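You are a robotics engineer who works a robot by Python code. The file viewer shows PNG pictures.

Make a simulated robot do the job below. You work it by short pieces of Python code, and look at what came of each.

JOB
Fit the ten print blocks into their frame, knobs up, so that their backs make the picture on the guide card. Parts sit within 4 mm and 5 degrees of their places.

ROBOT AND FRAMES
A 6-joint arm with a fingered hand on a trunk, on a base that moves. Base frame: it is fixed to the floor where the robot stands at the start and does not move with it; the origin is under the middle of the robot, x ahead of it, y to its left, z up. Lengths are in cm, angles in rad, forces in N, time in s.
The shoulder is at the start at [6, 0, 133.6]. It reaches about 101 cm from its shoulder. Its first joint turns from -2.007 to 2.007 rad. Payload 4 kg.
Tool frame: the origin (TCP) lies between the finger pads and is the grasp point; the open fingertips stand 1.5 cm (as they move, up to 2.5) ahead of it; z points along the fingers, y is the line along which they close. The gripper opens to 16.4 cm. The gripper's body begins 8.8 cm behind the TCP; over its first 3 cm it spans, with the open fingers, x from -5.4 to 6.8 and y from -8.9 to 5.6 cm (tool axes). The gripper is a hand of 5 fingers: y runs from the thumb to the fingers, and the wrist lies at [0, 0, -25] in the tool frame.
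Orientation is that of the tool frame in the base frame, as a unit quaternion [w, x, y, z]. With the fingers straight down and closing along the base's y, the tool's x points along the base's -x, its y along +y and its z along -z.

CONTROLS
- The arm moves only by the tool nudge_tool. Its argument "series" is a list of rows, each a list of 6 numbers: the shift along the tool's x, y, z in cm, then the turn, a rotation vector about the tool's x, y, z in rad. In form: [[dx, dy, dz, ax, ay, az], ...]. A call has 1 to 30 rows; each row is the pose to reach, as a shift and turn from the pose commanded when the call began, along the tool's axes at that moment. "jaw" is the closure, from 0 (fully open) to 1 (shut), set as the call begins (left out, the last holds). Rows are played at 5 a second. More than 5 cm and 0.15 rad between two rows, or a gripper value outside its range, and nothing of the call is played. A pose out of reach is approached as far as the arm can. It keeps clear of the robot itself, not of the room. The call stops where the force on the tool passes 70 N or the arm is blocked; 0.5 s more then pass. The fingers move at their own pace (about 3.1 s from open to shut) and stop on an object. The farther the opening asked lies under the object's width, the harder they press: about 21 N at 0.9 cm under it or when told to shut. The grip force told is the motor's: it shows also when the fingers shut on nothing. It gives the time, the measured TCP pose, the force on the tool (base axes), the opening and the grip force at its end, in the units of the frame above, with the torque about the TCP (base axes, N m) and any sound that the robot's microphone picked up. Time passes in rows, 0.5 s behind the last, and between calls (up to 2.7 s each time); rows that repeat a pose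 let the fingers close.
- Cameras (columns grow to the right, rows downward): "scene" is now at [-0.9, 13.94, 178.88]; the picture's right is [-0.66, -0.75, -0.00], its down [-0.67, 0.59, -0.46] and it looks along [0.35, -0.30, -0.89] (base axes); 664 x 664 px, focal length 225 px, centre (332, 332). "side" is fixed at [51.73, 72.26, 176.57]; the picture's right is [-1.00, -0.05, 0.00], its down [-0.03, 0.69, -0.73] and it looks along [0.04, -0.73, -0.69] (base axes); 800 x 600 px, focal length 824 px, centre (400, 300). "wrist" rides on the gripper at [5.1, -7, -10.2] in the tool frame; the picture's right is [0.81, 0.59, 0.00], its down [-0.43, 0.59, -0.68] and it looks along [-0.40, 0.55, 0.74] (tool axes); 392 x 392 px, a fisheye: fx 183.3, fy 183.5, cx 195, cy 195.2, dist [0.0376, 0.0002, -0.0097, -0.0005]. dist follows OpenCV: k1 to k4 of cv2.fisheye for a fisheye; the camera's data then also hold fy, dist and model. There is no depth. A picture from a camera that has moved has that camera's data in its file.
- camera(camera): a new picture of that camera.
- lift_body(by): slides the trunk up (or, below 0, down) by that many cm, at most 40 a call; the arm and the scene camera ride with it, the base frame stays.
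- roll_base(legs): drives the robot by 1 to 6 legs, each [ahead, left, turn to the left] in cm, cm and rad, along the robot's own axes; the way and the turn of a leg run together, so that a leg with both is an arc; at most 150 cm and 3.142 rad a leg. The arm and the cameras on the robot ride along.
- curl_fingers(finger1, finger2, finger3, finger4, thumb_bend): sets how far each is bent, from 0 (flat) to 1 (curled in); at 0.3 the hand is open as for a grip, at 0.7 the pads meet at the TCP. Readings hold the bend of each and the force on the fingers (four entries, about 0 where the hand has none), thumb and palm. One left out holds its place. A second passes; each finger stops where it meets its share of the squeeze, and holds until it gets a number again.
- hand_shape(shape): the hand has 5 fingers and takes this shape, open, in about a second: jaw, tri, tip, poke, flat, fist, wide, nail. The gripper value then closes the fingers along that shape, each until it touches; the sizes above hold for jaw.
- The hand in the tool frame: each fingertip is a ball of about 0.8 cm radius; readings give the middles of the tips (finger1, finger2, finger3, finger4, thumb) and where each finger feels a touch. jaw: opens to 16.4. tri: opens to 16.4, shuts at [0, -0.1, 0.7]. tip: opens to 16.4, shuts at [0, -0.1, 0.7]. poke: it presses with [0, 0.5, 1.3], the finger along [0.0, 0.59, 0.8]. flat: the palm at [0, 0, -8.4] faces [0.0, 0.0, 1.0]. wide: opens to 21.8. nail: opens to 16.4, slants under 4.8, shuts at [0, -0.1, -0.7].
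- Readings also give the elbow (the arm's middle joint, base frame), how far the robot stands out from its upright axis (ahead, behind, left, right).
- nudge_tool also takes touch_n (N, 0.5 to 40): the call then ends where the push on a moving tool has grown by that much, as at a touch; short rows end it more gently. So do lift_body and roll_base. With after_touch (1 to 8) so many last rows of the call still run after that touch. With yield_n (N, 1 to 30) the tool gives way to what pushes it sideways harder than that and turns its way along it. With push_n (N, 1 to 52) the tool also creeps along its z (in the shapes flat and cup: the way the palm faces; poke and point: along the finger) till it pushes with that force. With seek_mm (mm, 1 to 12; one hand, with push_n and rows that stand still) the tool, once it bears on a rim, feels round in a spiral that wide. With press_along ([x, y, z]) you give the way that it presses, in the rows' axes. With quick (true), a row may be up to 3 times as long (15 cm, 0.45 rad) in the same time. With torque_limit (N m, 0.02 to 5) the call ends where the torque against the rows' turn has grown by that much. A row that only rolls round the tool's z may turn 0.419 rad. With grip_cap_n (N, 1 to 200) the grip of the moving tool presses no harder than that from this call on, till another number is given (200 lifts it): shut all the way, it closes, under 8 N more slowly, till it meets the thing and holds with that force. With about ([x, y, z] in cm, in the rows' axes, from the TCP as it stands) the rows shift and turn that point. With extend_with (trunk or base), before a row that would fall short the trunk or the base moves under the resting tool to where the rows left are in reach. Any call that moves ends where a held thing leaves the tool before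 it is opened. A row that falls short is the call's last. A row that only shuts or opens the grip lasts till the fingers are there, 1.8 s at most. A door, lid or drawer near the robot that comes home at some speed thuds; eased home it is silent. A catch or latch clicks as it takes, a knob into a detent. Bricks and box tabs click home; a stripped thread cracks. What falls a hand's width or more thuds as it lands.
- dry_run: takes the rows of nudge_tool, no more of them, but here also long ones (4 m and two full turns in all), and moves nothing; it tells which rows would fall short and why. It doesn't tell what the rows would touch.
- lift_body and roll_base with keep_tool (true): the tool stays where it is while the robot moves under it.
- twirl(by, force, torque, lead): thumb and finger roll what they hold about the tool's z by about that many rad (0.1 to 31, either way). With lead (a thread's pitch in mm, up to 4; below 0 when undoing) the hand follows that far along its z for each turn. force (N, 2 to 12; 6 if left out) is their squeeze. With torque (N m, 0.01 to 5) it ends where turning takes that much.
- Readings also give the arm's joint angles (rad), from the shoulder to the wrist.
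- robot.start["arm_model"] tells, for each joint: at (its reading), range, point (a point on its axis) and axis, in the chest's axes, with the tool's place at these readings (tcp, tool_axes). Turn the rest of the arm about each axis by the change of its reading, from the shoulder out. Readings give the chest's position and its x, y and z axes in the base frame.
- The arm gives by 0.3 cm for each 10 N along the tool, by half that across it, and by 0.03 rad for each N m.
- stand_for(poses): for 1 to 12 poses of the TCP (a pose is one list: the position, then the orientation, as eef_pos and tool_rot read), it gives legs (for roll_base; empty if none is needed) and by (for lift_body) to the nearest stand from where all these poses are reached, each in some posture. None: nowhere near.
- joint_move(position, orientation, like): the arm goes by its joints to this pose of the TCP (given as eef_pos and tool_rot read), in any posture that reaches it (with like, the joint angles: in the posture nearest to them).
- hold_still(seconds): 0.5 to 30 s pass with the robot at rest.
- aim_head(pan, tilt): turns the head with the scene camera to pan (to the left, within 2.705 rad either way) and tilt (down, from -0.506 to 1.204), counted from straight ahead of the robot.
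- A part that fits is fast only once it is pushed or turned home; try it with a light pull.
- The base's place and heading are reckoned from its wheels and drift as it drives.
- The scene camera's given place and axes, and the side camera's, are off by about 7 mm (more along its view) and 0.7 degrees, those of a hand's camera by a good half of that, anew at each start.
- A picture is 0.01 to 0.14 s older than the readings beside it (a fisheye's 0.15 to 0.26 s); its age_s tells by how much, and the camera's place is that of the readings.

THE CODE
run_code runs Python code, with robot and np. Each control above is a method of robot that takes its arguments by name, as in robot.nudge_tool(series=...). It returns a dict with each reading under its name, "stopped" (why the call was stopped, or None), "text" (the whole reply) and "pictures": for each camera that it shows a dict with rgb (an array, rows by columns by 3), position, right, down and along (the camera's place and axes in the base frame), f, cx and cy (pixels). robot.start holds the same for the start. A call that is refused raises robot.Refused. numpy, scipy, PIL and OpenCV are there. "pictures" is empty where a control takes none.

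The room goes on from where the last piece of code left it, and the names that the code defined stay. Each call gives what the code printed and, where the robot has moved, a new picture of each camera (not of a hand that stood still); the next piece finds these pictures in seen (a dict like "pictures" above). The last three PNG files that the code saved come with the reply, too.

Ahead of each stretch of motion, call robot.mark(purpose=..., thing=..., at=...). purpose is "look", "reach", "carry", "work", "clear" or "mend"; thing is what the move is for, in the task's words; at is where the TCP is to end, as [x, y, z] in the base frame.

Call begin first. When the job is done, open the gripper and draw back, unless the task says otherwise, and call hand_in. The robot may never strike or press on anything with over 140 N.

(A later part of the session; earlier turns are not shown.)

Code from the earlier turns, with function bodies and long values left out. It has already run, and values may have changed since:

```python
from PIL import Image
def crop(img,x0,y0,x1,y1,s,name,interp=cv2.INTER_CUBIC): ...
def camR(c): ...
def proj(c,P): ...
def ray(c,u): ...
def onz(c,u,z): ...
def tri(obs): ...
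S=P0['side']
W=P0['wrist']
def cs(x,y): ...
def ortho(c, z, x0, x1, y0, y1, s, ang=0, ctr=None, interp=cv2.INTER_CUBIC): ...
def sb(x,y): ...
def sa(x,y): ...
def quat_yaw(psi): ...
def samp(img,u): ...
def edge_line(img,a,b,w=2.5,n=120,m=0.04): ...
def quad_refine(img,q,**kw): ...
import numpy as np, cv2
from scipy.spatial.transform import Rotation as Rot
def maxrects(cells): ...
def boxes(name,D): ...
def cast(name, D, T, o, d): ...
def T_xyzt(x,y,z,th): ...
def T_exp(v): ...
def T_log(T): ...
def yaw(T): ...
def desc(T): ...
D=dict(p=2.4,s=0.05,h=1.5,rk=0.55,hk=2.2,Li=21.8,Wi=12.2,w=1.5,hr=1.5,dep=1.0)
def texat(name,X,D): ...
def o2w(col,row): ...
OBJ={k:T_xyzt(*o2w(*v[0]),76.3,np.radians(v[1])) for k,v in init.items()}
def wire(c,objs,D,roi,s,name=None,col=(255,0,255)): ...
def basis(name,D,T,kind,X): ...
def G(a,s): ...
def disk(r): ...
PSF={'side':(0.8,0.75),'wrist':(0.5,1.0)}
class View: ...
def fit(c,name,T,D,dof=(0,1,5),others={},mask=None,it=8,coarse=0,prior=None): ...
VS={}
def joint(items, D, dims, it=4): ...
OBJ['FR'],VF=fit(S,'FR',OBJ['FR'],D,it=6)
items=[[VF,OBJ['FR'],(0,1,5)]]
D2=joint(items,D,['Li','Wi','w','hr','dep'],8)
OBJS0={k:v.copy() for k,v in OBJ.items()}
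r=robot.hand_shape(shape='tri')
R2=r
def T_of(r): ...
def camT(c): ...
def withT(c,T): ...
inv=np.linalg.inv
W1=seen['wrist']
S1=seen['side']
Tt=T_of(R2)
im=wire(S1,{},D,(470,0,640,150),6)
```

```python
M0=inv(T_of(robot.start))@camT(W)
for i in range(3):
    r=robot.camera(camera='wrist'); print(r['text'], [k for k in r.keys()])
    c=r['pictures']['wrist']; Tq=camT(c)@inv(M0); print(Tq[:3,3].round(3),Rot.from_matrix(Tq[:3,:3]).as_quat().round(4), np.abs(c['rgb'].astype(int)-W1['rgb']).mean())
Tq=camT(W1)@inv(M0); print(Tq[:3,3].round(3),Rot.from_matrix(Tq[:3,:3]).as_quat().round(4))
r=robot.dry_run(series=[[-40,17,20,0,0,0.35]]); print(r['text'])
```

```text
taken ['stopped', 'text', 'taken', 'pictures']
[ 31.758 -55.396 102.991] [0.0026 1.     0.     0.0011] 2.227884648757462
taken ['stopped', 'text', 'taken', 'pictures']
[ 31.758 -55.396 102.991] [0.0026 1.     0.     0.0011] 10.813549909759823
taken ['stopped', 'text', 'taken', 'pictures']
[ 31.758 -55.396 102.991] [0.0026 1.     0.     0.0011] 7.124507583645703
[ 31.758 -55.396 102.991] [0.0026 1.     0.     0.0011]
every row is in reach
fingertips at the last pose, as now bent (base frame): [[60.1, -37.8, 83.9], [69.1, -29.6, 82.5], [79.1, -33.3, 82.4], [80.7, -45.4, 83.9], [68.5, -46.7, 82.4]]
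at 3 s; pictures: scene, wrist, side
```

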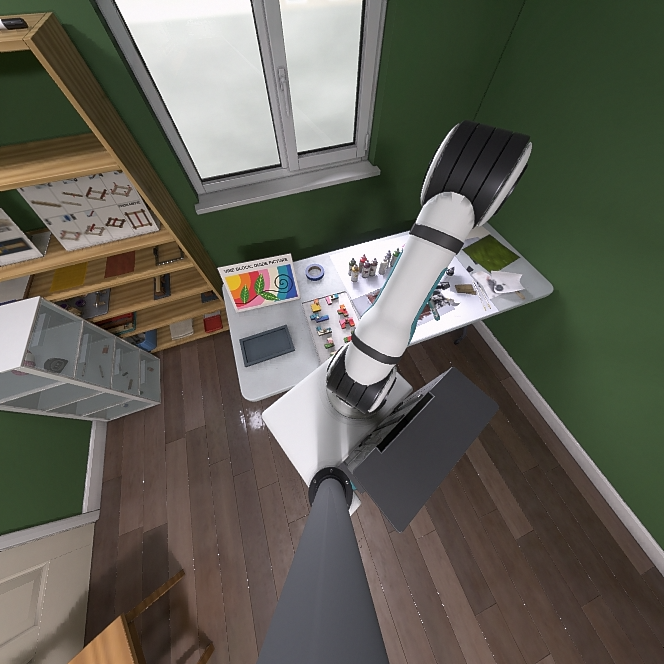

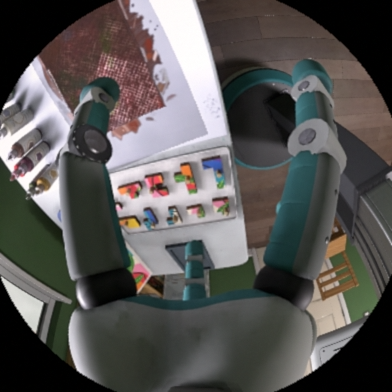

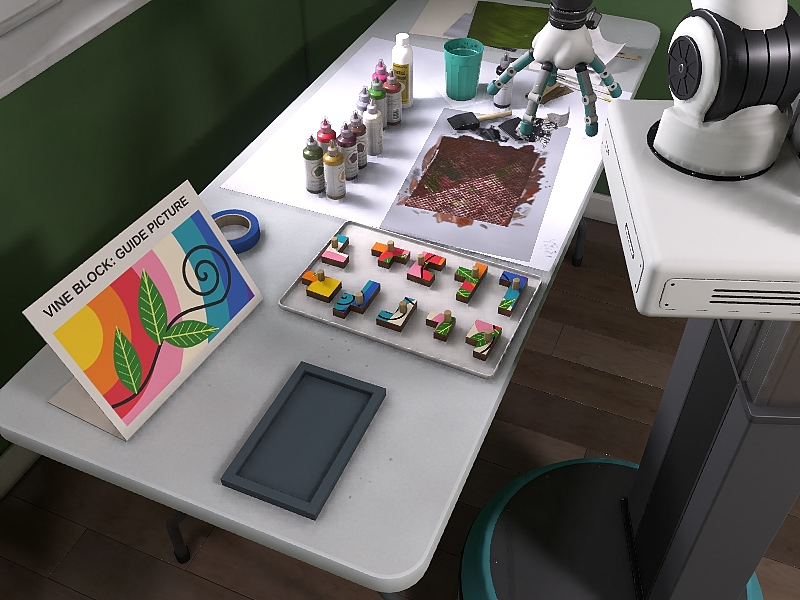

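```python
from scipy.interpolate import PchipInterpolator
R0=np.diag([-1.,1,-1])
def TT(x,y,z,psi):
    T=np.eye(4); T[:3,:3]=Rot.from_euler('z',np.radians(psi)).as_matrix()@R0; T[:3,3]=x,y,z; return T
def psi_of(T,near=-110):
    p=np.degrees(np.arctan2(T[1,1],T[0,1]))-90
    return p+360*np.round((near-p)/360)
LOG=[]
class St: pass
st=St(); st.cmd=TT(31.65,-55.36,103.06,-0.1); st.psi=-0.1
def rows_of(Ts,base=None):
    base=st.cmd if base is None else base
    return [[round(float(v),5) for v in T_log(inv(base)@T)] for T in Ts]
def play(Ts,tag='',**kw):
    rows=rows_of(Ts)
    # keep rotation vectors continuous past pi
    for i in range(1,len(rows)):
        a=np.array(rows[i][3:]); b=np.array(rows[i-1][3:]); n=np.linalg.norm(a)
        if n>2 and a@b<0: rows[i][3:]=[float(v) for v in a*(1-2*np.pi/n)]
    r=robot.nudge_tool(series=rows,**kw)
    if r['stopped'] is None: st.cmd=Ts[-1].copy()
    else: st.cmd=T_of(r)
    st.psi=psi_of(st.cmd); st.r=r
    LOG.append(dict(tag=tag,cmd=st.cmd.copy(),r=r))
    Tm=T_of(r); print(tag,'t',r['t'],'stop',r['stopped'],'pos',r['eef_pos'],'err',(Tm[:3,3]-st.cmd[:3,3]).round(2),np.degrees(Rot.from_matrix(Tm[:3,:3]@st.cmd[:3,:3].T).as_rotvec()).round(2),'F',r['force'],'w',r['grip_width'],'gf',r['finger_force'])
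    return r
def curve(P,n=400):
    P=np.array(P,float)
    from scipy.interpolate import BSpline
    k=min(3,len(P)-1); kn=np.r_[np.zeros(k),np.linspace(0,1,len(P)-k+1),np.ones(k)]
    return BSpline(kn,P,k)(np.linspace(0,1,n))
def path(ctrl,Tend,vmax=4.2,wmax=0.135,turn=(0,1),nmin=3):
    # smooth path from the commanded pose through control points to Tend; turn = part of the way over which the hand turns
    Q=curve([st.cmd[:3,3],*ctrl,Tend[:3,3]]); s=np.r_[0,np.cumsum(np.linalg.norm(np.diff(Q,axis=0),axis=1))]
    f=s/max(s[-1],1e-9) if s[-1]>1e-6 else np.linspace(0,1,len(s))
    p0,p1=psi_of(st.cmd),psi_of(Tend); a=np.clip((f-turn[0])/(turn[1]-turn[0]),0,1)
    t0=T_log(inv(TT(0,0,0,p0))@st.cmd)[3:]; t1=T_log(inv(TT(0,0,0,p1))@Tend)[3:]
    ang=np.hypot(np.radians(p1-p0),np.linalg.norm(t1-t0))
    cost=np.r_[0,np.cumsum(np.maximum(np.diff(s)/vmax,np.diff(a)*ang/wmax)+1e-9)]
    n=max(int(np.ceil(cost[-1]+1.7)),nmin); w=np.ones(n)
    if n>=5: w[[0,1,-2,-1]]=[.45,.85,.7,.3]
    else: w[0]=.7; w[-1]=.5
    cs=np.cumsum(w)/w.sum()*cost[-1]; Ts=[]
    for c in cs:
        p=[np.interp(c,cost,Q[:,i]) for i in range(3)]; aa=np.interp(c,cost,a)
        Ts.append(TT(*p,p0+(p1-p0)*aa)@T_exp(np.r_[0,0,0,t0+(t1-t0)*aa]))
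    Ts[-1]=Tend.copy(); return Ts
Te=TT(71.9,-38.4,83.5,-20)
Ts=path([[52,-46.5,97],[70,-39,89]],Te); print(len(Ts))
r=play(Ts,'hoverA',jaw=0.82); print(r['text'])
```

```text
14
hoverA t 6.9 stop None pos [71.67, -38.33, 83.52] err [-0.23  0.07  0.02] [ 0.17  0.32 -0.04] F [0.9, 0.0, 0.1] w 2.94 gf 0.0
t: 6.9
eef_pos: [71.67, -38.33, 83.52]
tool_rot: [-0.003, 0.174, 0.985, 0.001]
force: [0.9, 0.0, 0.1]
ft_torque: [0.0, -0.01, 0.01]
grip_width: 2.94
finger_force: 0.0
shape: tri
bend: [0.0, 0.63, 0.63, 0.0, 0.63]
finger forces: [0.0, 0.0, 0.1, 0.0, 0.0, 0.0]
fingertips: [[11.17, -3.75, -0.92], [1.3, 1.88, 0.58], [-1.28, 1.92, 0.61], [-11.22, -3.63, -1.0], [-0.01, -2.29, 0.77]]
joint angles: [0.469, 1.23, 0.0, 1.386, 0.0, 0.527, -1.693]
elbow: [50.62, -27.74, 141.98]
joints allow a turn about the tool's z of: [4.712, -1.222]
trunk travel left (down, up): [-86.4, 12.6]
robot x, y, heading: [14.26, -11.81, -0.001]
stands out: [68.6, 32.9, 30.8, 34.9]
chest position: [14.16, -11.92, 133.6]
chest axes: [[1.0, -0.0018, -0.0019], [0.0018, 1.0, 0.0003], [0.0019, -0.0003, 1.0]]
head pan, tilt: [-0.719, 1.093]
at 7 s; pictures: scene, wrist, side
```

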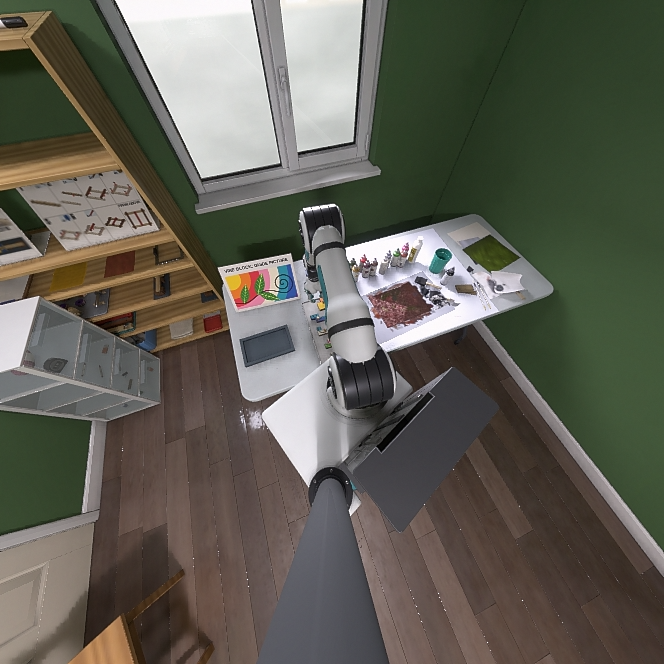

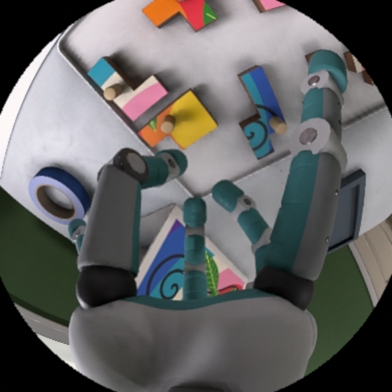

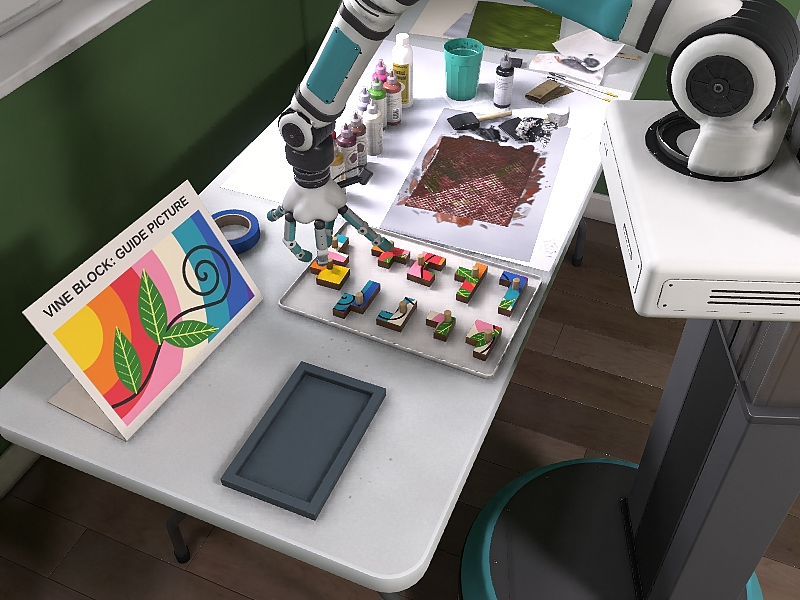

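```python
W2=seen['wrist']; S2=seen['side']; R3=r
a=wire(S2,{k:OBJ[k] for k in 'ABD'},D,(260,170,420,330),7,'a.png')
b=wire(W2,OBJ,D,(40,0,392,240),4,'b.png')
print([ (k,v) for k,v in r.items() if k in('sound','sounds')])
Tq=camT(W2)@inv(M0); print(Tq[:3,3].round(3),Rot.from_matrix(Tq[:3,:3]).as_quat().round(4))
```

```text
[]
[ 71.871 -38.406  83.481] [ 1.741e-01  9.847e-01 -9.000e-04 -7.000e-04]
at 7 s; pictures: a.png, b.png
```

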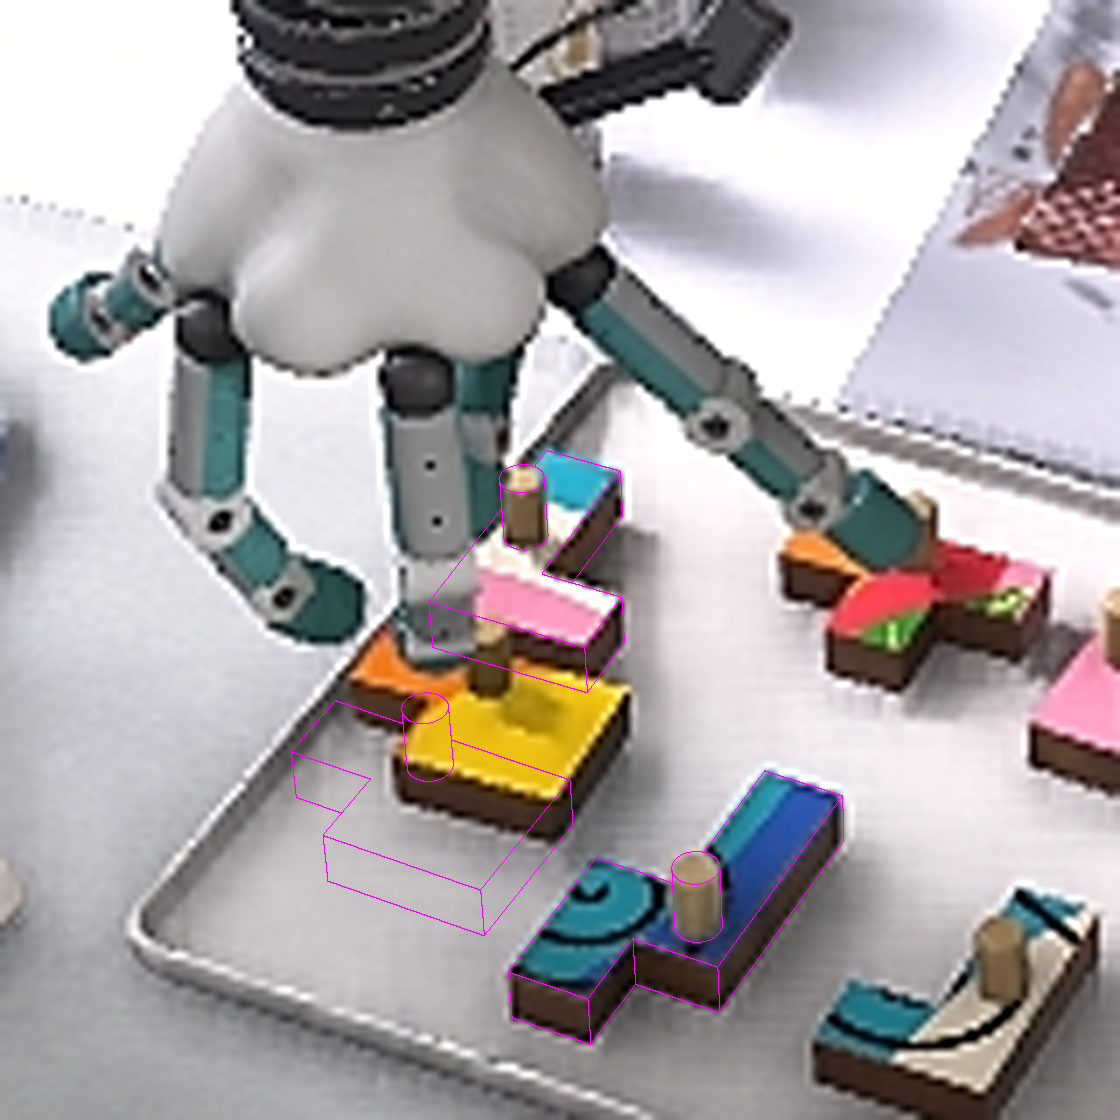

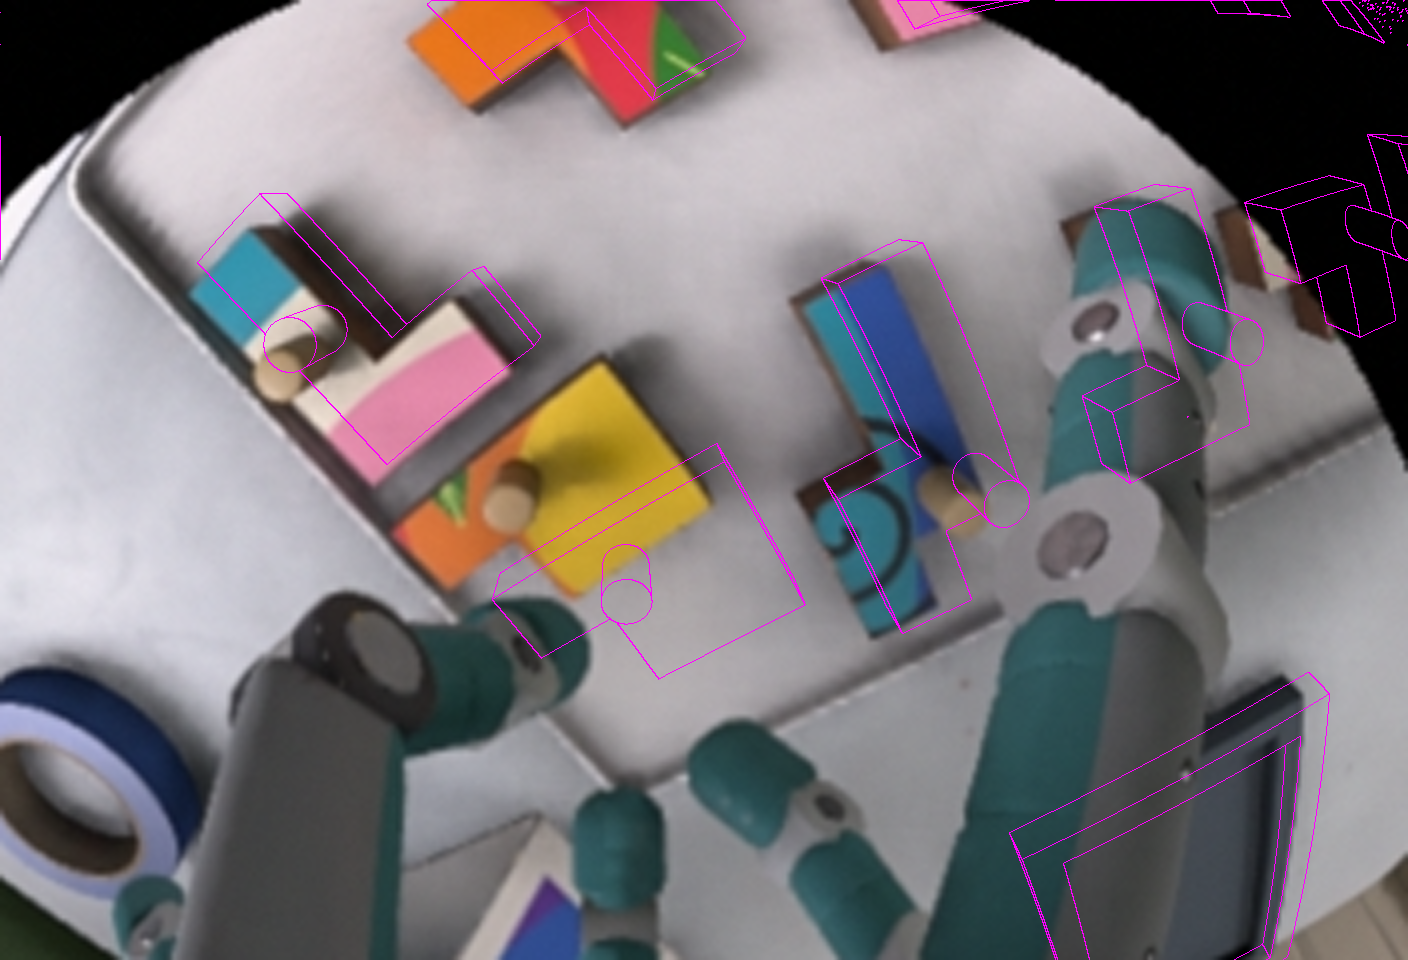

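```python
def wmask(polys,grow=2):
    m=np.zeros((392,392),np.uint8)
    for p in polys: cv2.fillPoly(m,[np.int32(np.round(p))],1)
    m=cv2.dilate(m,disk(grow)); yy,xx=np.mgrid[:392,:392]
    return (m>0)|(np.hypot(xx-195,yy-195.2)>205)
b4=lambda L:[(40+x/4,y/4) for x,y in L]
b3=lambda L:[(x/3,y/3) for x,y in L]
PALM=b3([(200,1176),(205,940),(230,900),(225,840),(400,805),(412,885),(550,900),(760,865),(765,820),(800,795),(945,835),(945,940),(960,1176)])
F1=b4([(1075,250),(1100,205),(1150,195),(1205,220),(1232,280),(1215,400),(1210,520),(1232,640),(1208,700),(1200,960),(1170,1120),(880,1080),(920,950),(1000,620),(992,570),(1020,510),(1045,470),(1055,385),(1038,360),(1050,320),(1072,300)])
MW2=wmask([PALM,F1,b4([(590,650),(570,605),(520,595),(470,615),(400,620),(350,588),(305,605),(290,650),(230,690),(170,900),(150,1120),(400,1100),(410,755),(500,730),(570,700)]),
 b4([(575,830),(590,792),(640,788),(665,830),(668,1200),(575,1200)]),b4([(685,760),(710,722),(760,720),(815,770),(865,820),(930,930),(930,1080),(860,1060),(830,950),(785,880),(730,835)]),b4([(110,910),(135,875),(185,885),(180,1060),(120,980)])])
MW1=wmask([PALM,b3([(240,290),(300,230),(360,250),(325,380),(335,470),(390,800),(215,840),(180,470)]),b3([(875,200),(930,175),(995,230),(1040,480),(950,840),(790,790),(828,610),(865,420)]),b3([(555,725),(605,718),(620,900),(550,900)])])
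def capsule_mask(c,caps):
    Hh,Ww=c['rgb'].shape[:2]; m=np.zeros((Hh,Ww),np.uint8)
    for a,b,rad in caps:
        for f in np.linspace(0,1,12):
            p=np.array(a)*(1-f)+np.array(b)*f; u=proj(c,p); dist=(p-c['position'])@c['along']
            cv2.circle(m,tuple(int(round(v*16)) for v in u),int(rad*c['f']/dist*16*1.05),1,-1,shift=4)
    return m>0
def hand_caps(Tt,r):
    w=lambda p:Tt[:3,:3]@np.array(p,float)+Tt[:3,3]; caps=[]
    angs=np.radians([-18,54,126,198,-90])
    for tip,a in zip(r['fingertips'],angs):
        e=np.array([np.cos(a),np.sin(a),0]); base=e*4.5+[0,0,-8.3]; rad=np.hypot(*tip[:2])
        mid=(base+np.array(tip))/2 if rad>8 else e*(4.7+0.35*(rad-1.4))+[0,0,-3.1]
        j2=(mid+np.array(tip))/2+([0,0,0.35] if rad<8 else 0)
        caps+=[(w(base),w(mid),1.35),(w(mid),w(j2),1.25),(w(j2),w(tip),1.15)]
    caps+=[(w([0,0,-11.3]),w([0,0,-11.8]),5.7),(w([0,0,-14]),w([0,0,-26]),4.6),(w([1,-2,-15]),w([5.6,-7.6,-11.5]),2.6),(w([0,0,-25]),np.array(r['elbow']),6)]
    return caps
# ---- bundle adjustment ----
class Cal: pass
cal=Cal(); cal.side=np.zeros(6); cal.mount=np.zeros(6); cal.z=dict(tray=76.3,fr=76.1); cal.noise={}; cal.state={}; cal.meas=[]; cal.pic={}; cal.tips=[]
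TS0=camT(S)
def add_pic(pid,pics,r,wm):
    Tt=camT(pics['wrist'])@inv(M0); cal.pic[pid]=dict(T=Tt,pics=pics,r=r,wm=wm,cmd=st.cmd.copy()); cal.noise[pid]=np.zeros(6)
def toolT(pid,cal=cal): return cal.pic[pid]['T']@T_exp(cal.noise[pid])
def Tcam(pid,cam,cal=cal): return TS0@T_exp(cal.side) if cam=='side' else toolT(pid,cal)@M0@T_exp(cal.mount)
def getcam(pid,cam): return withT(cal.pic[pid]['pics'][cam],Tcam(pid,cam))
def getmask(pid,cam): return cal.pic[pid]['wm'] if cam=='wrist' else capsule_mask(getcam(pid,'side'),hand_caps(toolT(pid),cal.pic[pid]['r']))
def stateT(sid,pid=None,cal=cal):
    s=cal.state[sid]; v=s['v']
    if s['kind']=='held': return toolT(pid,cal)@s['T0']@T_exp(v)
    z=cal.z['tray'] if s['kind']=='tray' else cal.z['fr']+(D['h']-D['dep'] if s['kind']=='set' else 0)
    return T_xyzt(v[0],v[1],z,v[2])
def add_state(sid,name,kind,T):
    cal.state[sid]=dict(name=name,kind=kind,T0=T.copy(),v=np.zeros(6) if kind=='held' else np.array([T[0,3],T[1,3],yaw(T)]))
def add_meas(pid,cam,sid,V,T):
    H,g=V.lin(T,D,range(6)); H=H+np.diag([.2,.2,.2,2,2,2]); x=np.linalg.solve(H,g)
    Cv=inv(H)+np.diag([.012,.012,.02,.004,.004,.002])**2
    cal.meas=[m for m in cal.meas if (m['pid'],m['cam'],m['sid'])!=(pid,cam,sid)]
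    cal.meas.append(dict(pid=pid,cam=cam,sid=sid,Trel=inv(camT(V.c))@T,x=x,L=np.linalg.cholesky(inv(Cv)).T,rms=V.rms))
NOISE=np.array([.04,.04,.04,.0015,.0015,.0015])
def solve(free_p=None,free_s=None,glob=True,verbose=True):
    pids=list(cal.noise) if free_p is None else free_p; sids=list(cal.state) if free_s is None else free_s
    ms=[m for m in cal.meas if glob or m['pid'] in pids or m['sid'] in sids]
    blocks=([('side',None),('mount',None),('z',None)] if glob else [])+[('n',p) for p in pids]+[('s',s) for s in sids]
    def get(b):
        return {'side':lambda:cal.side,'mount':lambda:cal.mount,'z':lambda:np.array([cal.z['tray'],cal.z['fr']]),'n':lambda:cal.noise[b[1]],'s':lambda:cal.state[b[1]]['v']}[b[0]]().copy()
    def put(b,v):
        if b[0]=='side': cal.side=v
        elif b[0]=='mount': cal.mount=v
        elif b[0]=='z': cal.z=dict(tray=v[0],fr=v[1])
        elif b[0]=='n': cal.noise[b[1]]=v
        else: cal.state[b[1]]['v']=v
    off={}; n=0
    for b in blocks: off[b]=slice(n,n+len(get(b))); n=off[b].stop
    F=[]
    for m in ms:
        F.append((lambda m=m:m['L']@(T_log(inv(m['Trel'])@inv(Tcam(m['pid'],m['cam']))@stateT(m['sid'],m['pid']))-m['x']),[('side' if m['cam']=='side' else 'mount',None),('z',None),('n',m['pid']),('s',m['sid'])],m))
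    for (pid,cam,p,u,sd) in cal.tips:
        F.append((lambda pid=pid,cam=cam,p=p,u=u,sd=sd:(proj(getcam(pid,cam),(toolT(pid)@np.r_[p,1])[:3])-u)/sd,[('side' if cam=='side' else 'mount',None),('n',pid)],None))
    F+=[(lambda:cal.side/[.7,.7,1.0,.012,.012,.012],[('side',None)],0),(lambda:cal.mount/[.4,.4,.5,.007,.007,.007],[('mount',None)],0),(lambda:np.array([(cal.z['tray']-cal.z['fr']-.3)/.3]),[('z',None)],0)]
    for p in pids: F.append((lambda p=p:cal.noise[p]/NOISE,[('n',p)],0))
    for it in range(6):
        H=1e-4*np.eye(n); g=np.zeros(n); tot=0
        for f,bs,m in F:
            bs=[b for b in bs if b in off]
            if not bs: continue
            e=f(); J=[]; ix=[]
            for b in bs:
                v=get(b)
                for i in range(len(v)):
                    v2=v.copy(); v2[i]+=1e-5; put(b,v2); J.append((f()-e)/1e-5); ix.append(off[b].start+i)
                put(b,v)
            J=np.array(J).T; w=1 if (m==0 or it==0) else 1/(1+e@e/30); tot+=w*e@e
            if m: m['chi']=float(np.sqrt(e@e/6))
            H[np.ix_(ix,ix)]+=w*J.T@J; g[ix]-=w*J.T@e
        x=np.linalg.solve(H,g)
        for b in blocks: put(b,get(b)+x[off[b]])
        if np.abs(x).max()<2e-3 and it>1: break
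    sd=np.sqrt(np.diag(inv(H))); cal.sd={b:sd[off[b]] for b in blocks}
    if verbose and glob:
        print('cost',round(tot,1),'n',len(ms),'side',cal.side.round(3),'\n mount',cal.mount.round(3),cal.sd[('mount',None)].round(3),'z',{k:round(float(v),2) for k,v in cal.z.items()},cal.sd[('z',None)].round(2))
add_pic(1,dict(wrist=W1,side=S1),R2,MW1); add_pic(2,dict(wrist=W2,side=S2),R3,MW2)
cur={}
for k in OBJ: cur[k]=k+'0'; add_state(k+'0',k,'fr' if k=='FR' else 'tray',OBJS0[k])
def world(pid): return {k:stateT(s,pid) for k,s in cur.items()}
def measure(pid,cam,names,dof=None,coarse=0,add=True,verbose=True,it=8):
    c=getcam(pid,cam); m=getmask(pid,cam); Wd=world(pid); out={}
    for k in names:
        held=cal.state[cur[k]]['kind']=='held'; d=dof or (range(6) if held else (0,1,5))
        T,V=fit(c,k,Wd[k],D,dof=d,others=Wd,mask=m,coarse=coarse,it=it,prior=(Wd[k],[1,1,.5,.1,.1,.3])); out[k]=V
        if add: add_meas(pid,cam,cur[k],V,T)
        if verbose: print(pid,cam,k,desc(T),'d',(T[:3,3]-Wd[k][:3,3]).round(2),round(np.degrees(T_log(inv(Wd[k])@T)[5]),2),'rms',round(float(V.rms),1),'n',V.n)
        Wd[k]=T
    return out
_=measure(1,'side',list(OBJ),verbose=False)
# fingertip centres picked in the enlarged pictures
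for i,u in zip([0,1,2,3],[(873,547),(730,782),(340,775),(135,530)]):
    cal.tips.append((1,'side',np.array(R2['fingertips'][i]),np.array([470+(u[0]+.5)/6-.5,(u[1]+.5)/6-.5]),1.2))
for i,u in zip([1,2,4],[(738,768),(620,832),(533,652)]):
    cal.tips.append((2,'wrist',np.array(R3['fingertips'][i]),np.array([40+(u[0]+.5)/4-.5,(u[1]+.5)/4-.5]),1.5))
for i,u in zip([0,2,4],[(936,238),(584,748),(302,292)]):
    cal.tips.append((1,'wrist',np.array(R2['fingertips'][i]),np.array([(u[0]+.5)/3-.5,(u[1]+.5)/3-.5]),2))
_=measure(1,'wrist','CDEFGHIJ',coarse=2); solve()
_=wire(getcam(2,'wrist'),world(2),D,(40,0,392,240),4,'b.png')
im=S2['rgb'].copy(); im[getmask(2,'side')]//=2; crop(im,260,100,460,330,4,'a.png');
```

```text
1 wrist C [ 59.98 -47.51  76.3  159.41   0.     0.  ] d [ 0.59 -0.24  0.  ] -0.4 rms 6.6 n 523
1 wrist D [ 64.93 -33.03  76.3  156.27   0.     0.  ] d [ 0.88 -0.29  0.  ] -1.22 rms 8.2 n 518
1 wrist E [ 57.07 -31.21  76.3  -22.69   0.     0.  ] d [ 0.78 -0.35  0.  ] -1.02 rms 7.3 n 474
1 wrist F [ 49.46 -29.39  76.3  -21.92   0.     0.  ] d [ 0.9  -0.41  0.  ] -1.09 rms 5.4 n 421
1 wrist G [ 54.33 -43.86  76.3   64.92   0.     0.  ] d [ 0.74 -0.21  0.  ] -0.73 rms 7.9 n 770
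1 wrist H [ 44.38 -41.09  76.3   65.96   0.     0.  ] d [ 0.76 -0.31  0.  ] -0.5 rms 5.5 n 803
1 wrist I [ 42.57 -25.37  76.3   64.67   0.     0.  ] d [ 0.85 -0.58  0.  ] -0.75 rms 4.8 n 547
1 wrist J [  37.21  -38.19   76.3  -112.68    0.      0.  ] d [ 0.88 -0.4   0.  ] -0.14 rms 5.4 n 823
cost 112.1 n 19 side [-0.887 -0.06   0.682 -0.002  0.003  0.001] 
 mount [ 0.018 -0.193 -0.282  0.007  0.006  0.003] [0.074 0.073 0.093 0.003 0.003 0.003] z {'tray': 75.69, 'fr': 75.51} [0.1  0.11]
at 7 s; pictures: b.png, a.png
```

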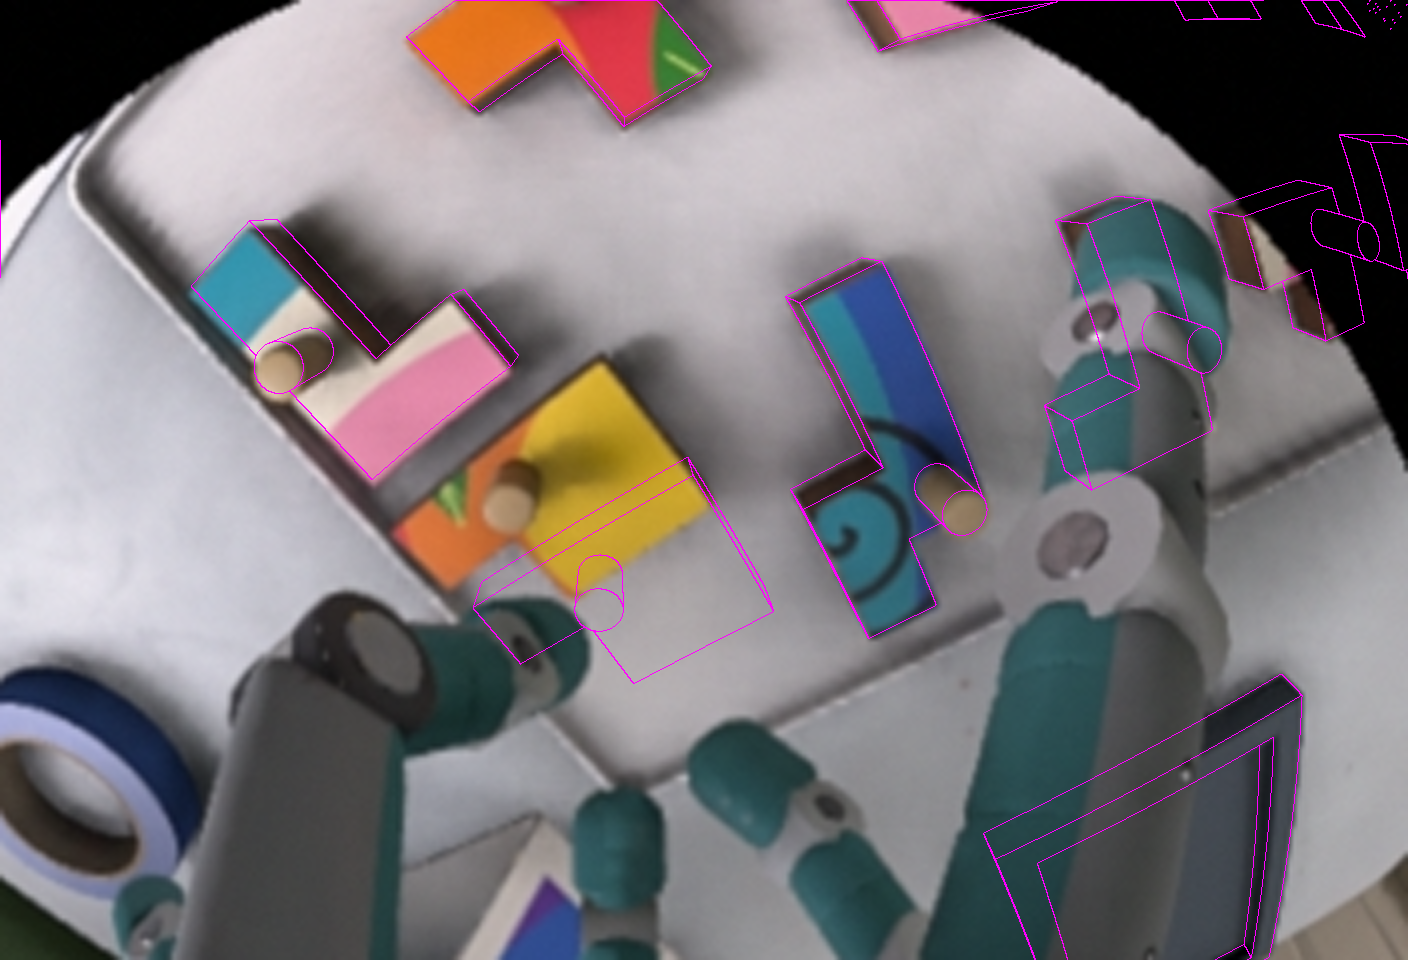

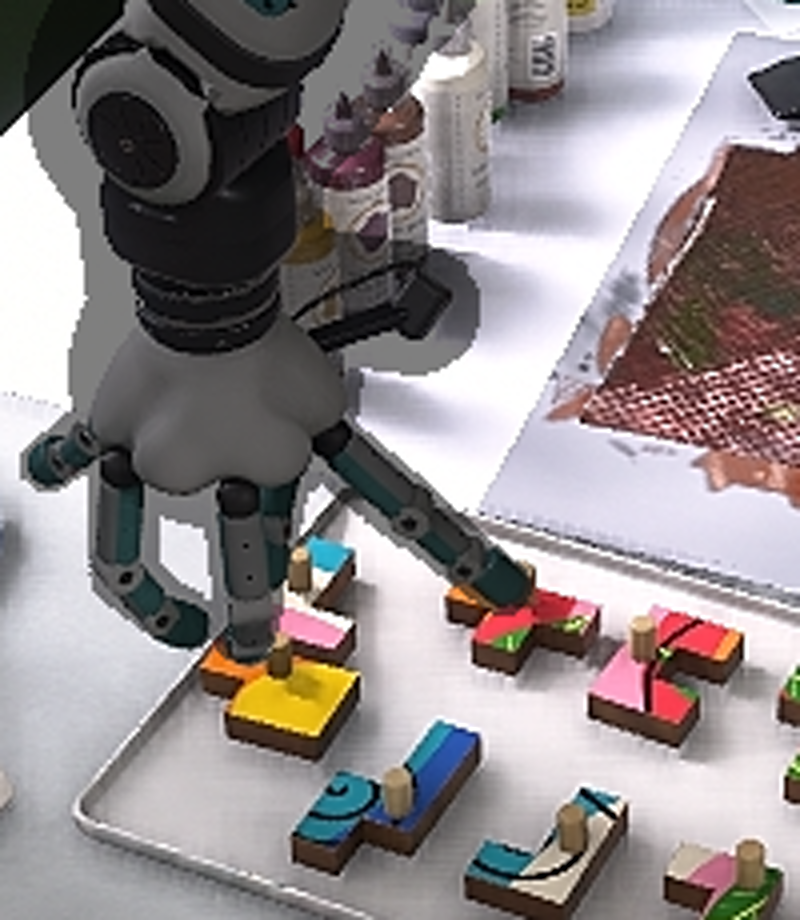

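```python
pa=onz(getcam(2,'wrist'),np.array([40+508/4,507/4]),cal.z['tray']+2); print(pa)
add_state('A1','A','tray',T_xyzt(pa[0],pa[1],0,np.radians(-22))); cur['A']='A1'
Vw=measure(2,'wrist','ABCD',coarse=2); Vs=measure(2,'side',list('ABDEFGHIJ')+['FR'],coarse=1)
for i,u in zip([0,2,3],[(878,518),(322,602),(88,316)]):
    cal.tips.append((2,'side',np.array(R3['fingertips'][i]),np.array([260+(u[0]+.5)/7-.5,170+(u[1]+.5)/7-.5]),1.0))
solve()
Vw=measure(2,'wrist','ABCD'); solve()
print([(m['pid'],m['cam'][0],m['sid'],round(m['chi'],1)) for m in cal.meas])
for k,T in world(2).items(): print(k,desc(T))
print(cal.noise)
Image.fromarray(np.concatenate([cv2.resize(Vw[k].show(),(1200,400)) for k in 'ABD'],0)).save('a.png')
for sg in (0.7,0.85,1.0,1.15,1.3):
    PSF['wrist']=(0.5,sg); e=[]
    for k in 'ABD':
        V=View(getcam(2,'wrist'),k,Vw[k].T,D,world(2),MW2); V.lin(Vw[k].T,D,[0]); e.append(round(float(V.rms),2))
    print(sg,e)
PSF['wrist']=(0.5,1.0)
```

```text
[ 70.79716191 -41.95662421  77.68915393]
2 wrist A [ 70.85 -41.94  75.69 -18.77   0.     0.  ] d [0.05 0.01 0.  ] 3.23 rms 4.3 n 3312
2 wrist B [  70.57  -48.12   75.69 -110.19    0.      0.  ] d [0.16 0.08 0.  ] 0.62 rms 5.0 n 3152
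2 wrist C [ 59.83 -47.58  75.69 159.62   0.     0.  ] d [0.08 0.05 0.  ] -0.08 rms 3.5 n 2019
2 wrist D [ 64.47 -32.99  75.69 157.68   0.     0.  ] d [-0.    0.13  0.  ] 0.37 rms 3.5 n 3438
2 side A [ 70.74 -42.11  75.69 -19.03   0.     0.  ] d [-0.06 -0.15  0.  ] 2.97 rms 6.6 n 1164
2 side B [  70.4   -48.21   75.69 -110.92    0.      0.  ] d [-0. -0.  0.] -0.11 rms 8.8 n 743
2 side D [ 64.47 -33.11  75.69 157.32   0.     0.  ] d [-0.01  0.01  0.  ] 0.01 rms 4.7 n 1440
2 side E [ 56.72 -31.24  75.69 -21.91   0.     0.  ] d [ 0. -0.  0.] 0.03 rms 4.7 n 1223
2 side F [ 48.99 -29.36  75.69 -21.02   0.     0.  ] d [-0.01  0.    0.  ] -0.01 rms 3.9 n 1048
2 side G [ 53.98 -44.02  75.69  65.45   0.     0.  ] d [-0.01 -0.04  0.  ] 0.01 rms 6.5 n 1319
2 side H [ 44.02 -41.14  75.69  66.32   0.     0.  ] d [ 0.01 -0.01  0.  ] 0.07 rms 6.2 n 1293
2 side I [ 42.16 -25.17  75.69  65.17   0.     0.  ] d [0.01 0.03 0.  ] 0.02 rms 4.4 n 1399
2 side J [  36.73  -38.15   75.69 -112.69    0.      0.  ] d [-0.01  0.02  0.  ] -0.06 rms 6.9 n 1312
2 side FR [  70.11   -4.53   75.51 -110.22    0.      0.  ] d [-0. -0.  0.] 0.04 rms 2.2 n 16152
cost 154.9 n 33 side [-0.471  0.131  0.56  -0.001  0.    -0.001] 
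 mount [ 0.017 -0.251 -0.279  0.005  0.006  0.005] [0.058 0.06  0.069 0.002 0.002 0.002] z {'tray': 75.7, 'fr': 75.52} [0.07 0.08]
2 wrist A [ 70.78 -41.95  75.7  -18.99   0.     0.  ] d [0. 0. 0.] -0.05 rms 4.3 n 3322
2 wrist B [  70.48  -48.1    75.7  -110.39    0.      0.  ] d [ 0.01 -0.01  0.  ] 0.07 rms 4.8 n 3179
2 wrist C [ 59.78 -47.53  75.7  159.6    0.     0.  ] d [-0.  0.  0.] -0.06 rms 3.4 n 2035
2 wrist D [ 64.45 -32.98  75.7  157.52   0.     0.  ] d [-0.01  0.    0.  ] 0.01 rms 3.5 n 3447
cost 152.2 n 33 side [-0.494  0.106  0.55  -0.001  0.001 -0.001] 
 mount [ 0.012 -0.258 -0.27   0.005  0.006  0.005] [0.058 0.06  0.069 0.002 0.002 0.002] z {'tray': 75.71, 'fr': 75.53} [0.07 0.08]
[(1, 's', 'A0', 0.6), (1, 's', 'B0', 0.5), (1, 's', 'C0', 0.8), (1, 's', 'D0', 0.3), (1, 's', 'E0', 0.4), (1, 's', 'F0', 0.2), (1, 's', 'G0', 0.5), (1, 's', 'H0', 0.4), (1, 's', 'I0', 0.5), (1, 's', 'J0', 0.5), (1, 's', 'FR0', 0.5), (1, 'w', 'C0', 1.5), (1, 'w', 'D0', 0.9), (1, 'w', 'E0', 0.7), (1, 'w', 'F0', 1.5), (1, 'w', 'G0', 1.1), (1, 'w', 'H0', 1.5), (1, 'w', 'I0', 1.3), (1, 'w', 'J0', 1.5), (2, 's', 'A1', 0.5), (2, 's', 'B0', 0.5), (2, 's', 'D0', 0.1), (2, 's', 'E0', 0.4), (2, 's', 'F0', 0.3), (2, 's', 'G0', 0.4), (2, 's', 'H0', 0.4), (2, 's', 'I0', 0.5), (2, 's', 'J0', 0.6), (2, 's', 'FR0', 0.3), (2, 'w', 'A1', 0.6), (2, 'w', 'B0', 0.7), (2, 'w', 'C0', 0.6), (2, 'w', 'D0', 0.5)]
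A [ 70.78 -41.94  75.71 -18.97   0.    -0.  ]
B [  70.46  -48.08   75.71 -110.47    0.     -0.  ]
C [ 59.79 -47.51  75.71 159.7    0.     0.  ]
D [ 64.46 -32.98  75.71 157.5    0.     0.  ]
E [ 56.71 -31.11  75.71 -21.78   0.    -0.  ]
F [ 48.98 -29.26  75.71 -20.86   0.    -0.  ]
G [ 54.   -43.89  75.71  65.59   0.     0.  ]
H [ 44.03 -41.05  75.71  66.43   0.     0.  ]
I [ 42.12 -25.09  75.71  65.34   0.     0.  ]
J [  36.74  -38.09   75.71 -112.5     0.     -0.  ]
FR [  70.03   -4.35   75.53 -110.08    0.     -0.  ]
{1: array([-0.01861369,  0.01575876, -0.00890104,  0.00047171, -0.00052927,
       -0.00275221]), 2: array([ 0.01380926, -0.02135551,  0.00814333, -0.00047031,  0.00103604,
        0.00207055])}
0.7 [4.72, 4.95, 3.88]
0.85 [4.44, 4.81, 3.61]
1.0 [4.32, 4.93, 3.49]
1.15 [4.3, 5.24, 3.56]
1.3 [4.44, 5.83, 3.74]
at 7 s; pictures: a.png
```

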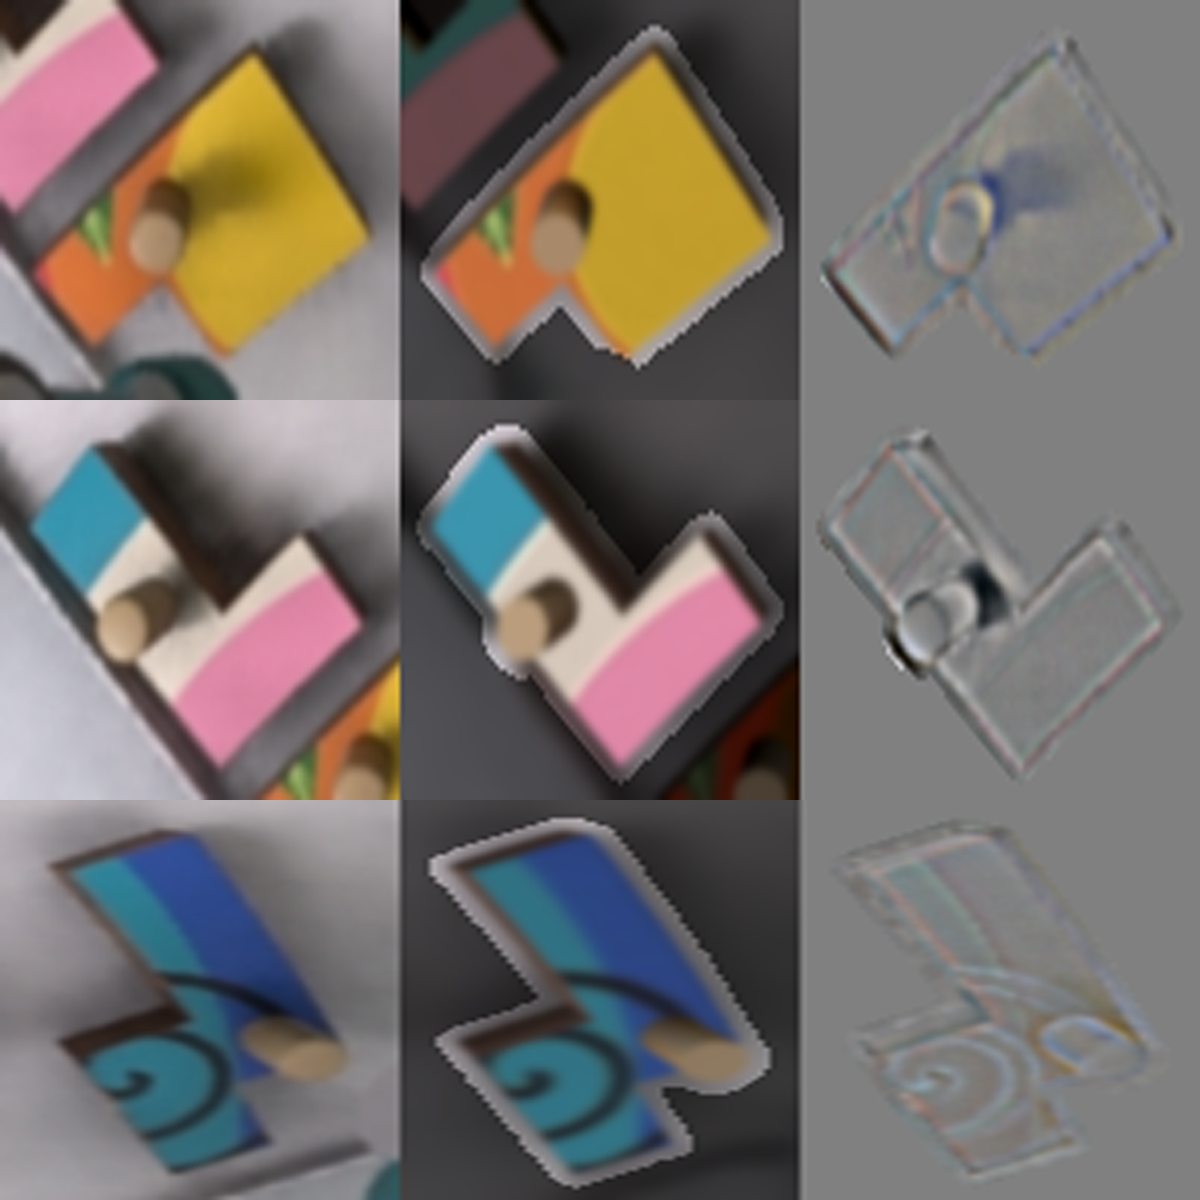

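```python
def clearance(Tt,skip,Wd,rad=2.3):
    # least gap between the fingers and the other knobs
    tips=[(11.2,-3.7,-.95),(-11.2,-3.7,-.95),(.58*rad,.83*rad,.65),(-.58*rad,.83*rad,.65),(0,-rad,.7)]; out=[]
    for k,T in Wd.items():
        if k in(skip,'FR'): continue
        for i,p in enumerate(tips):
            q=(Tt@np.r_[p,1])[:3]; dh=max(np.hypot(*(q[:2]-T[:2,3]))-.6,0); dz=max(q[2]-T[2,3]-2,0); out.append((round(float(np.hypot(dh,dz)-.9),2),k,i))
    return sorted(out)[:2]
def comp(Tg,pid):
    # command that brings the true tool to Tg, given the offset seen at picture pid
    Tt=toolT(pid); Tc=cal.pic[pid]['cmd']; o=Tg.copy(); o[:3,3]+=Tc[:3,3]-Tt[:3,3]; o[:3,:3]=Tc[:3,:3]@Tt[:3,:3].T@Tg[:3,:3]; return o
GZ=1.95
Wd=world(2); p=Wd['A'][:3,3]; Tg=TT(p[0],p[1],p[2]+GZ,-20); print(clearance(Tg,'A',Wd), desc(toolT(2)))
Te=comp(Tg,2); e=Te[:3,3]
robot.mark(purpose='reach',thing='print block with the yellow sun',at=[float(v) for v in e.round(1)])
Ts=path([e+[0,0,5],e+[0,0,3.5]],Te,vmax=1.8); print([T[:3,3].round(1).tolist() for T in Ts])
r=play(Ts,'downA'); R4=r
```

```text
[(2.51, 'B', 4), (4.07, 'G', 0)] [ 7.1850e+01 -3.8420e+01  8.3470e+01  1.5983e+02 -1.4000e-01 -5.0000e-02]
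[[71.7, -39.0, 83.3], [71.4, -40.1, 82.9], [71.0, -41.2, 82.0], [70.9, -41.8, 80.6], [70.8, -41.9, 79.2], [70.8, -41.9, 78.1], [70.8, -41.9, 77.7]]
downA t 8.7 stop None pos [70.63, -41.82, 77.79] err [-0.2   0.1   0.11] [ 0.13  0.46 -0.2 ] F [-0.8, 0.3, -0.2] w 2.94 gf 0.1
at 9 s; pictures: scene, wrist, side
```

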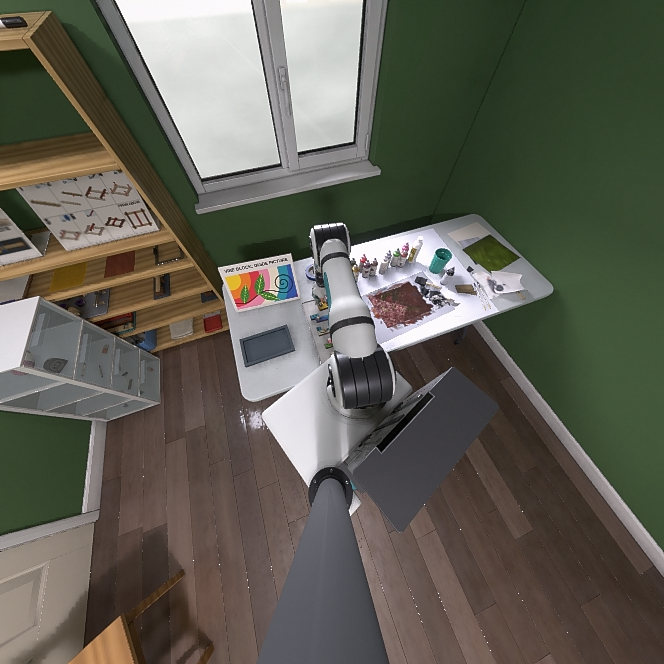

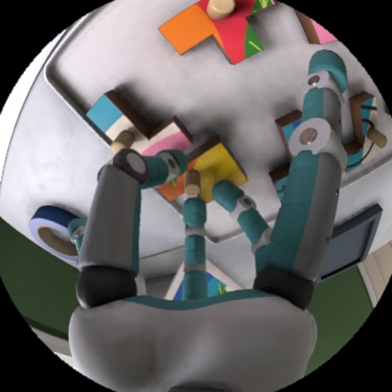

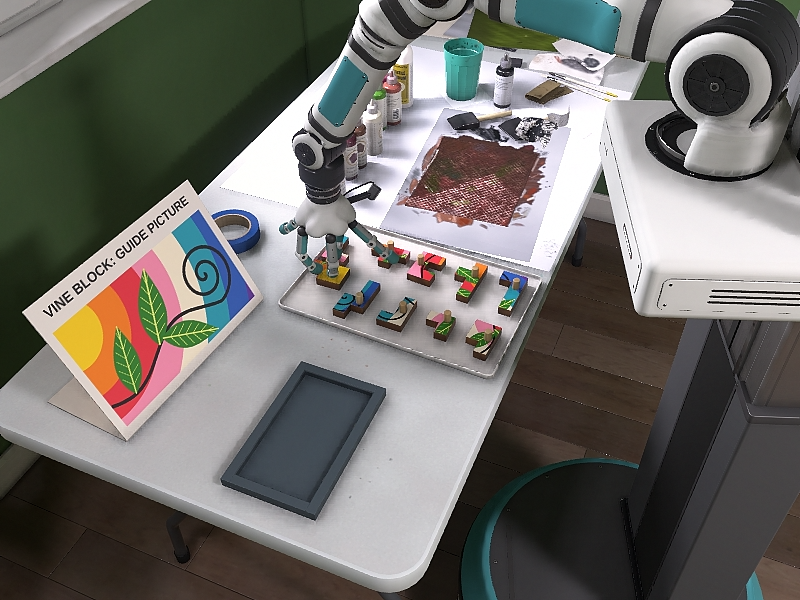

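```python
add_pic(3,dict(wrist=seen['wrist'],side=seen['side']),R4,MW2)
print(desc(toolT(3)),desc(st.cmd))
Vw=measure(3,'wrist','ABCDE'); _=measure(3,'side','AD'); solve()
print('A in tool',desc(inv(toolT(3))@world(3)['A']), cal.noise[3].round(3))
_=wire(getcam(3,'wrist'),world(3),D,(110,100,290,260),6,'a.png')
crop(seen['side']['rgb'],270,190,410,310,8,'b.png');
```

```text
[ 7.085e+01 -4.184e+01  7.770e+01  1.598e+02 -1.700e-01  1.000e-02] [ 7.0830e+01 -4.1920e+01  7.7680e+01  1.6017e+02  1.4000e-01  5.0000e-02]
3 wrist A [ 70.78 -41.97  75.71 -19.73   0.     0.  ] d [ 0.   -0.02  0.  ] -0.76 rms 4.6 n 3281
3 wrist B [  70.48  -47.95   75.71 -110.82    0.      0.  ] d [0.01 0.13 0.  ] -0.35 rms 6.4 n 4150
3 wrist C [ 59.97 -47.36  75.71 159.75   0.     0.  ] d [0.18 0.15 0.  ] 0.05 rms 4.4 n 5317
3 wrist D [ 64.56 -33.    75.71 157.78   0.     0.  ] d [ 0.09 -0.01  0.  ] 0.28 rms 3.1 n 1083
3 wrist E [ 56.95 -31.21  75.71 -22.17   0.     0.  ] d [ 0.24 -0.1   0.  ] -0.4 rms 4.3 n 2610
3 side A [ 70.76 -41.98  75.71 -19.25   0.     0.  ] d [-0.01 -0.03  0.  ] -0.28 rms 5.8 n 784
3 side D [ 64.47 -32.98  75.71 157.52   0.     0.  ] d [0. 0. 0.] 0.02 rms 4.0 n 1439
cost 232.6 n 40 side [-0.542  0.033  0.569 -0.002  0.001 -0.001] 
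 mount [-0.015 -0.274 -0.298  0.004  0.008  0.005] [0.055 0.059 0.068 0.001 0.001 0.002] z {'tray': 75.68, 'fr': 75.52} [0.07 0.08]
A in tool [-3.0000e-02 -5.0000e-02  2.0800e+00  1.7892e+02  2.2000e-01 -3.0000e-02] [ 0.043 -0.061 -0.061 -0.001  0.001 -0.001]
at 9 s; pictures: a.png, b.png
```

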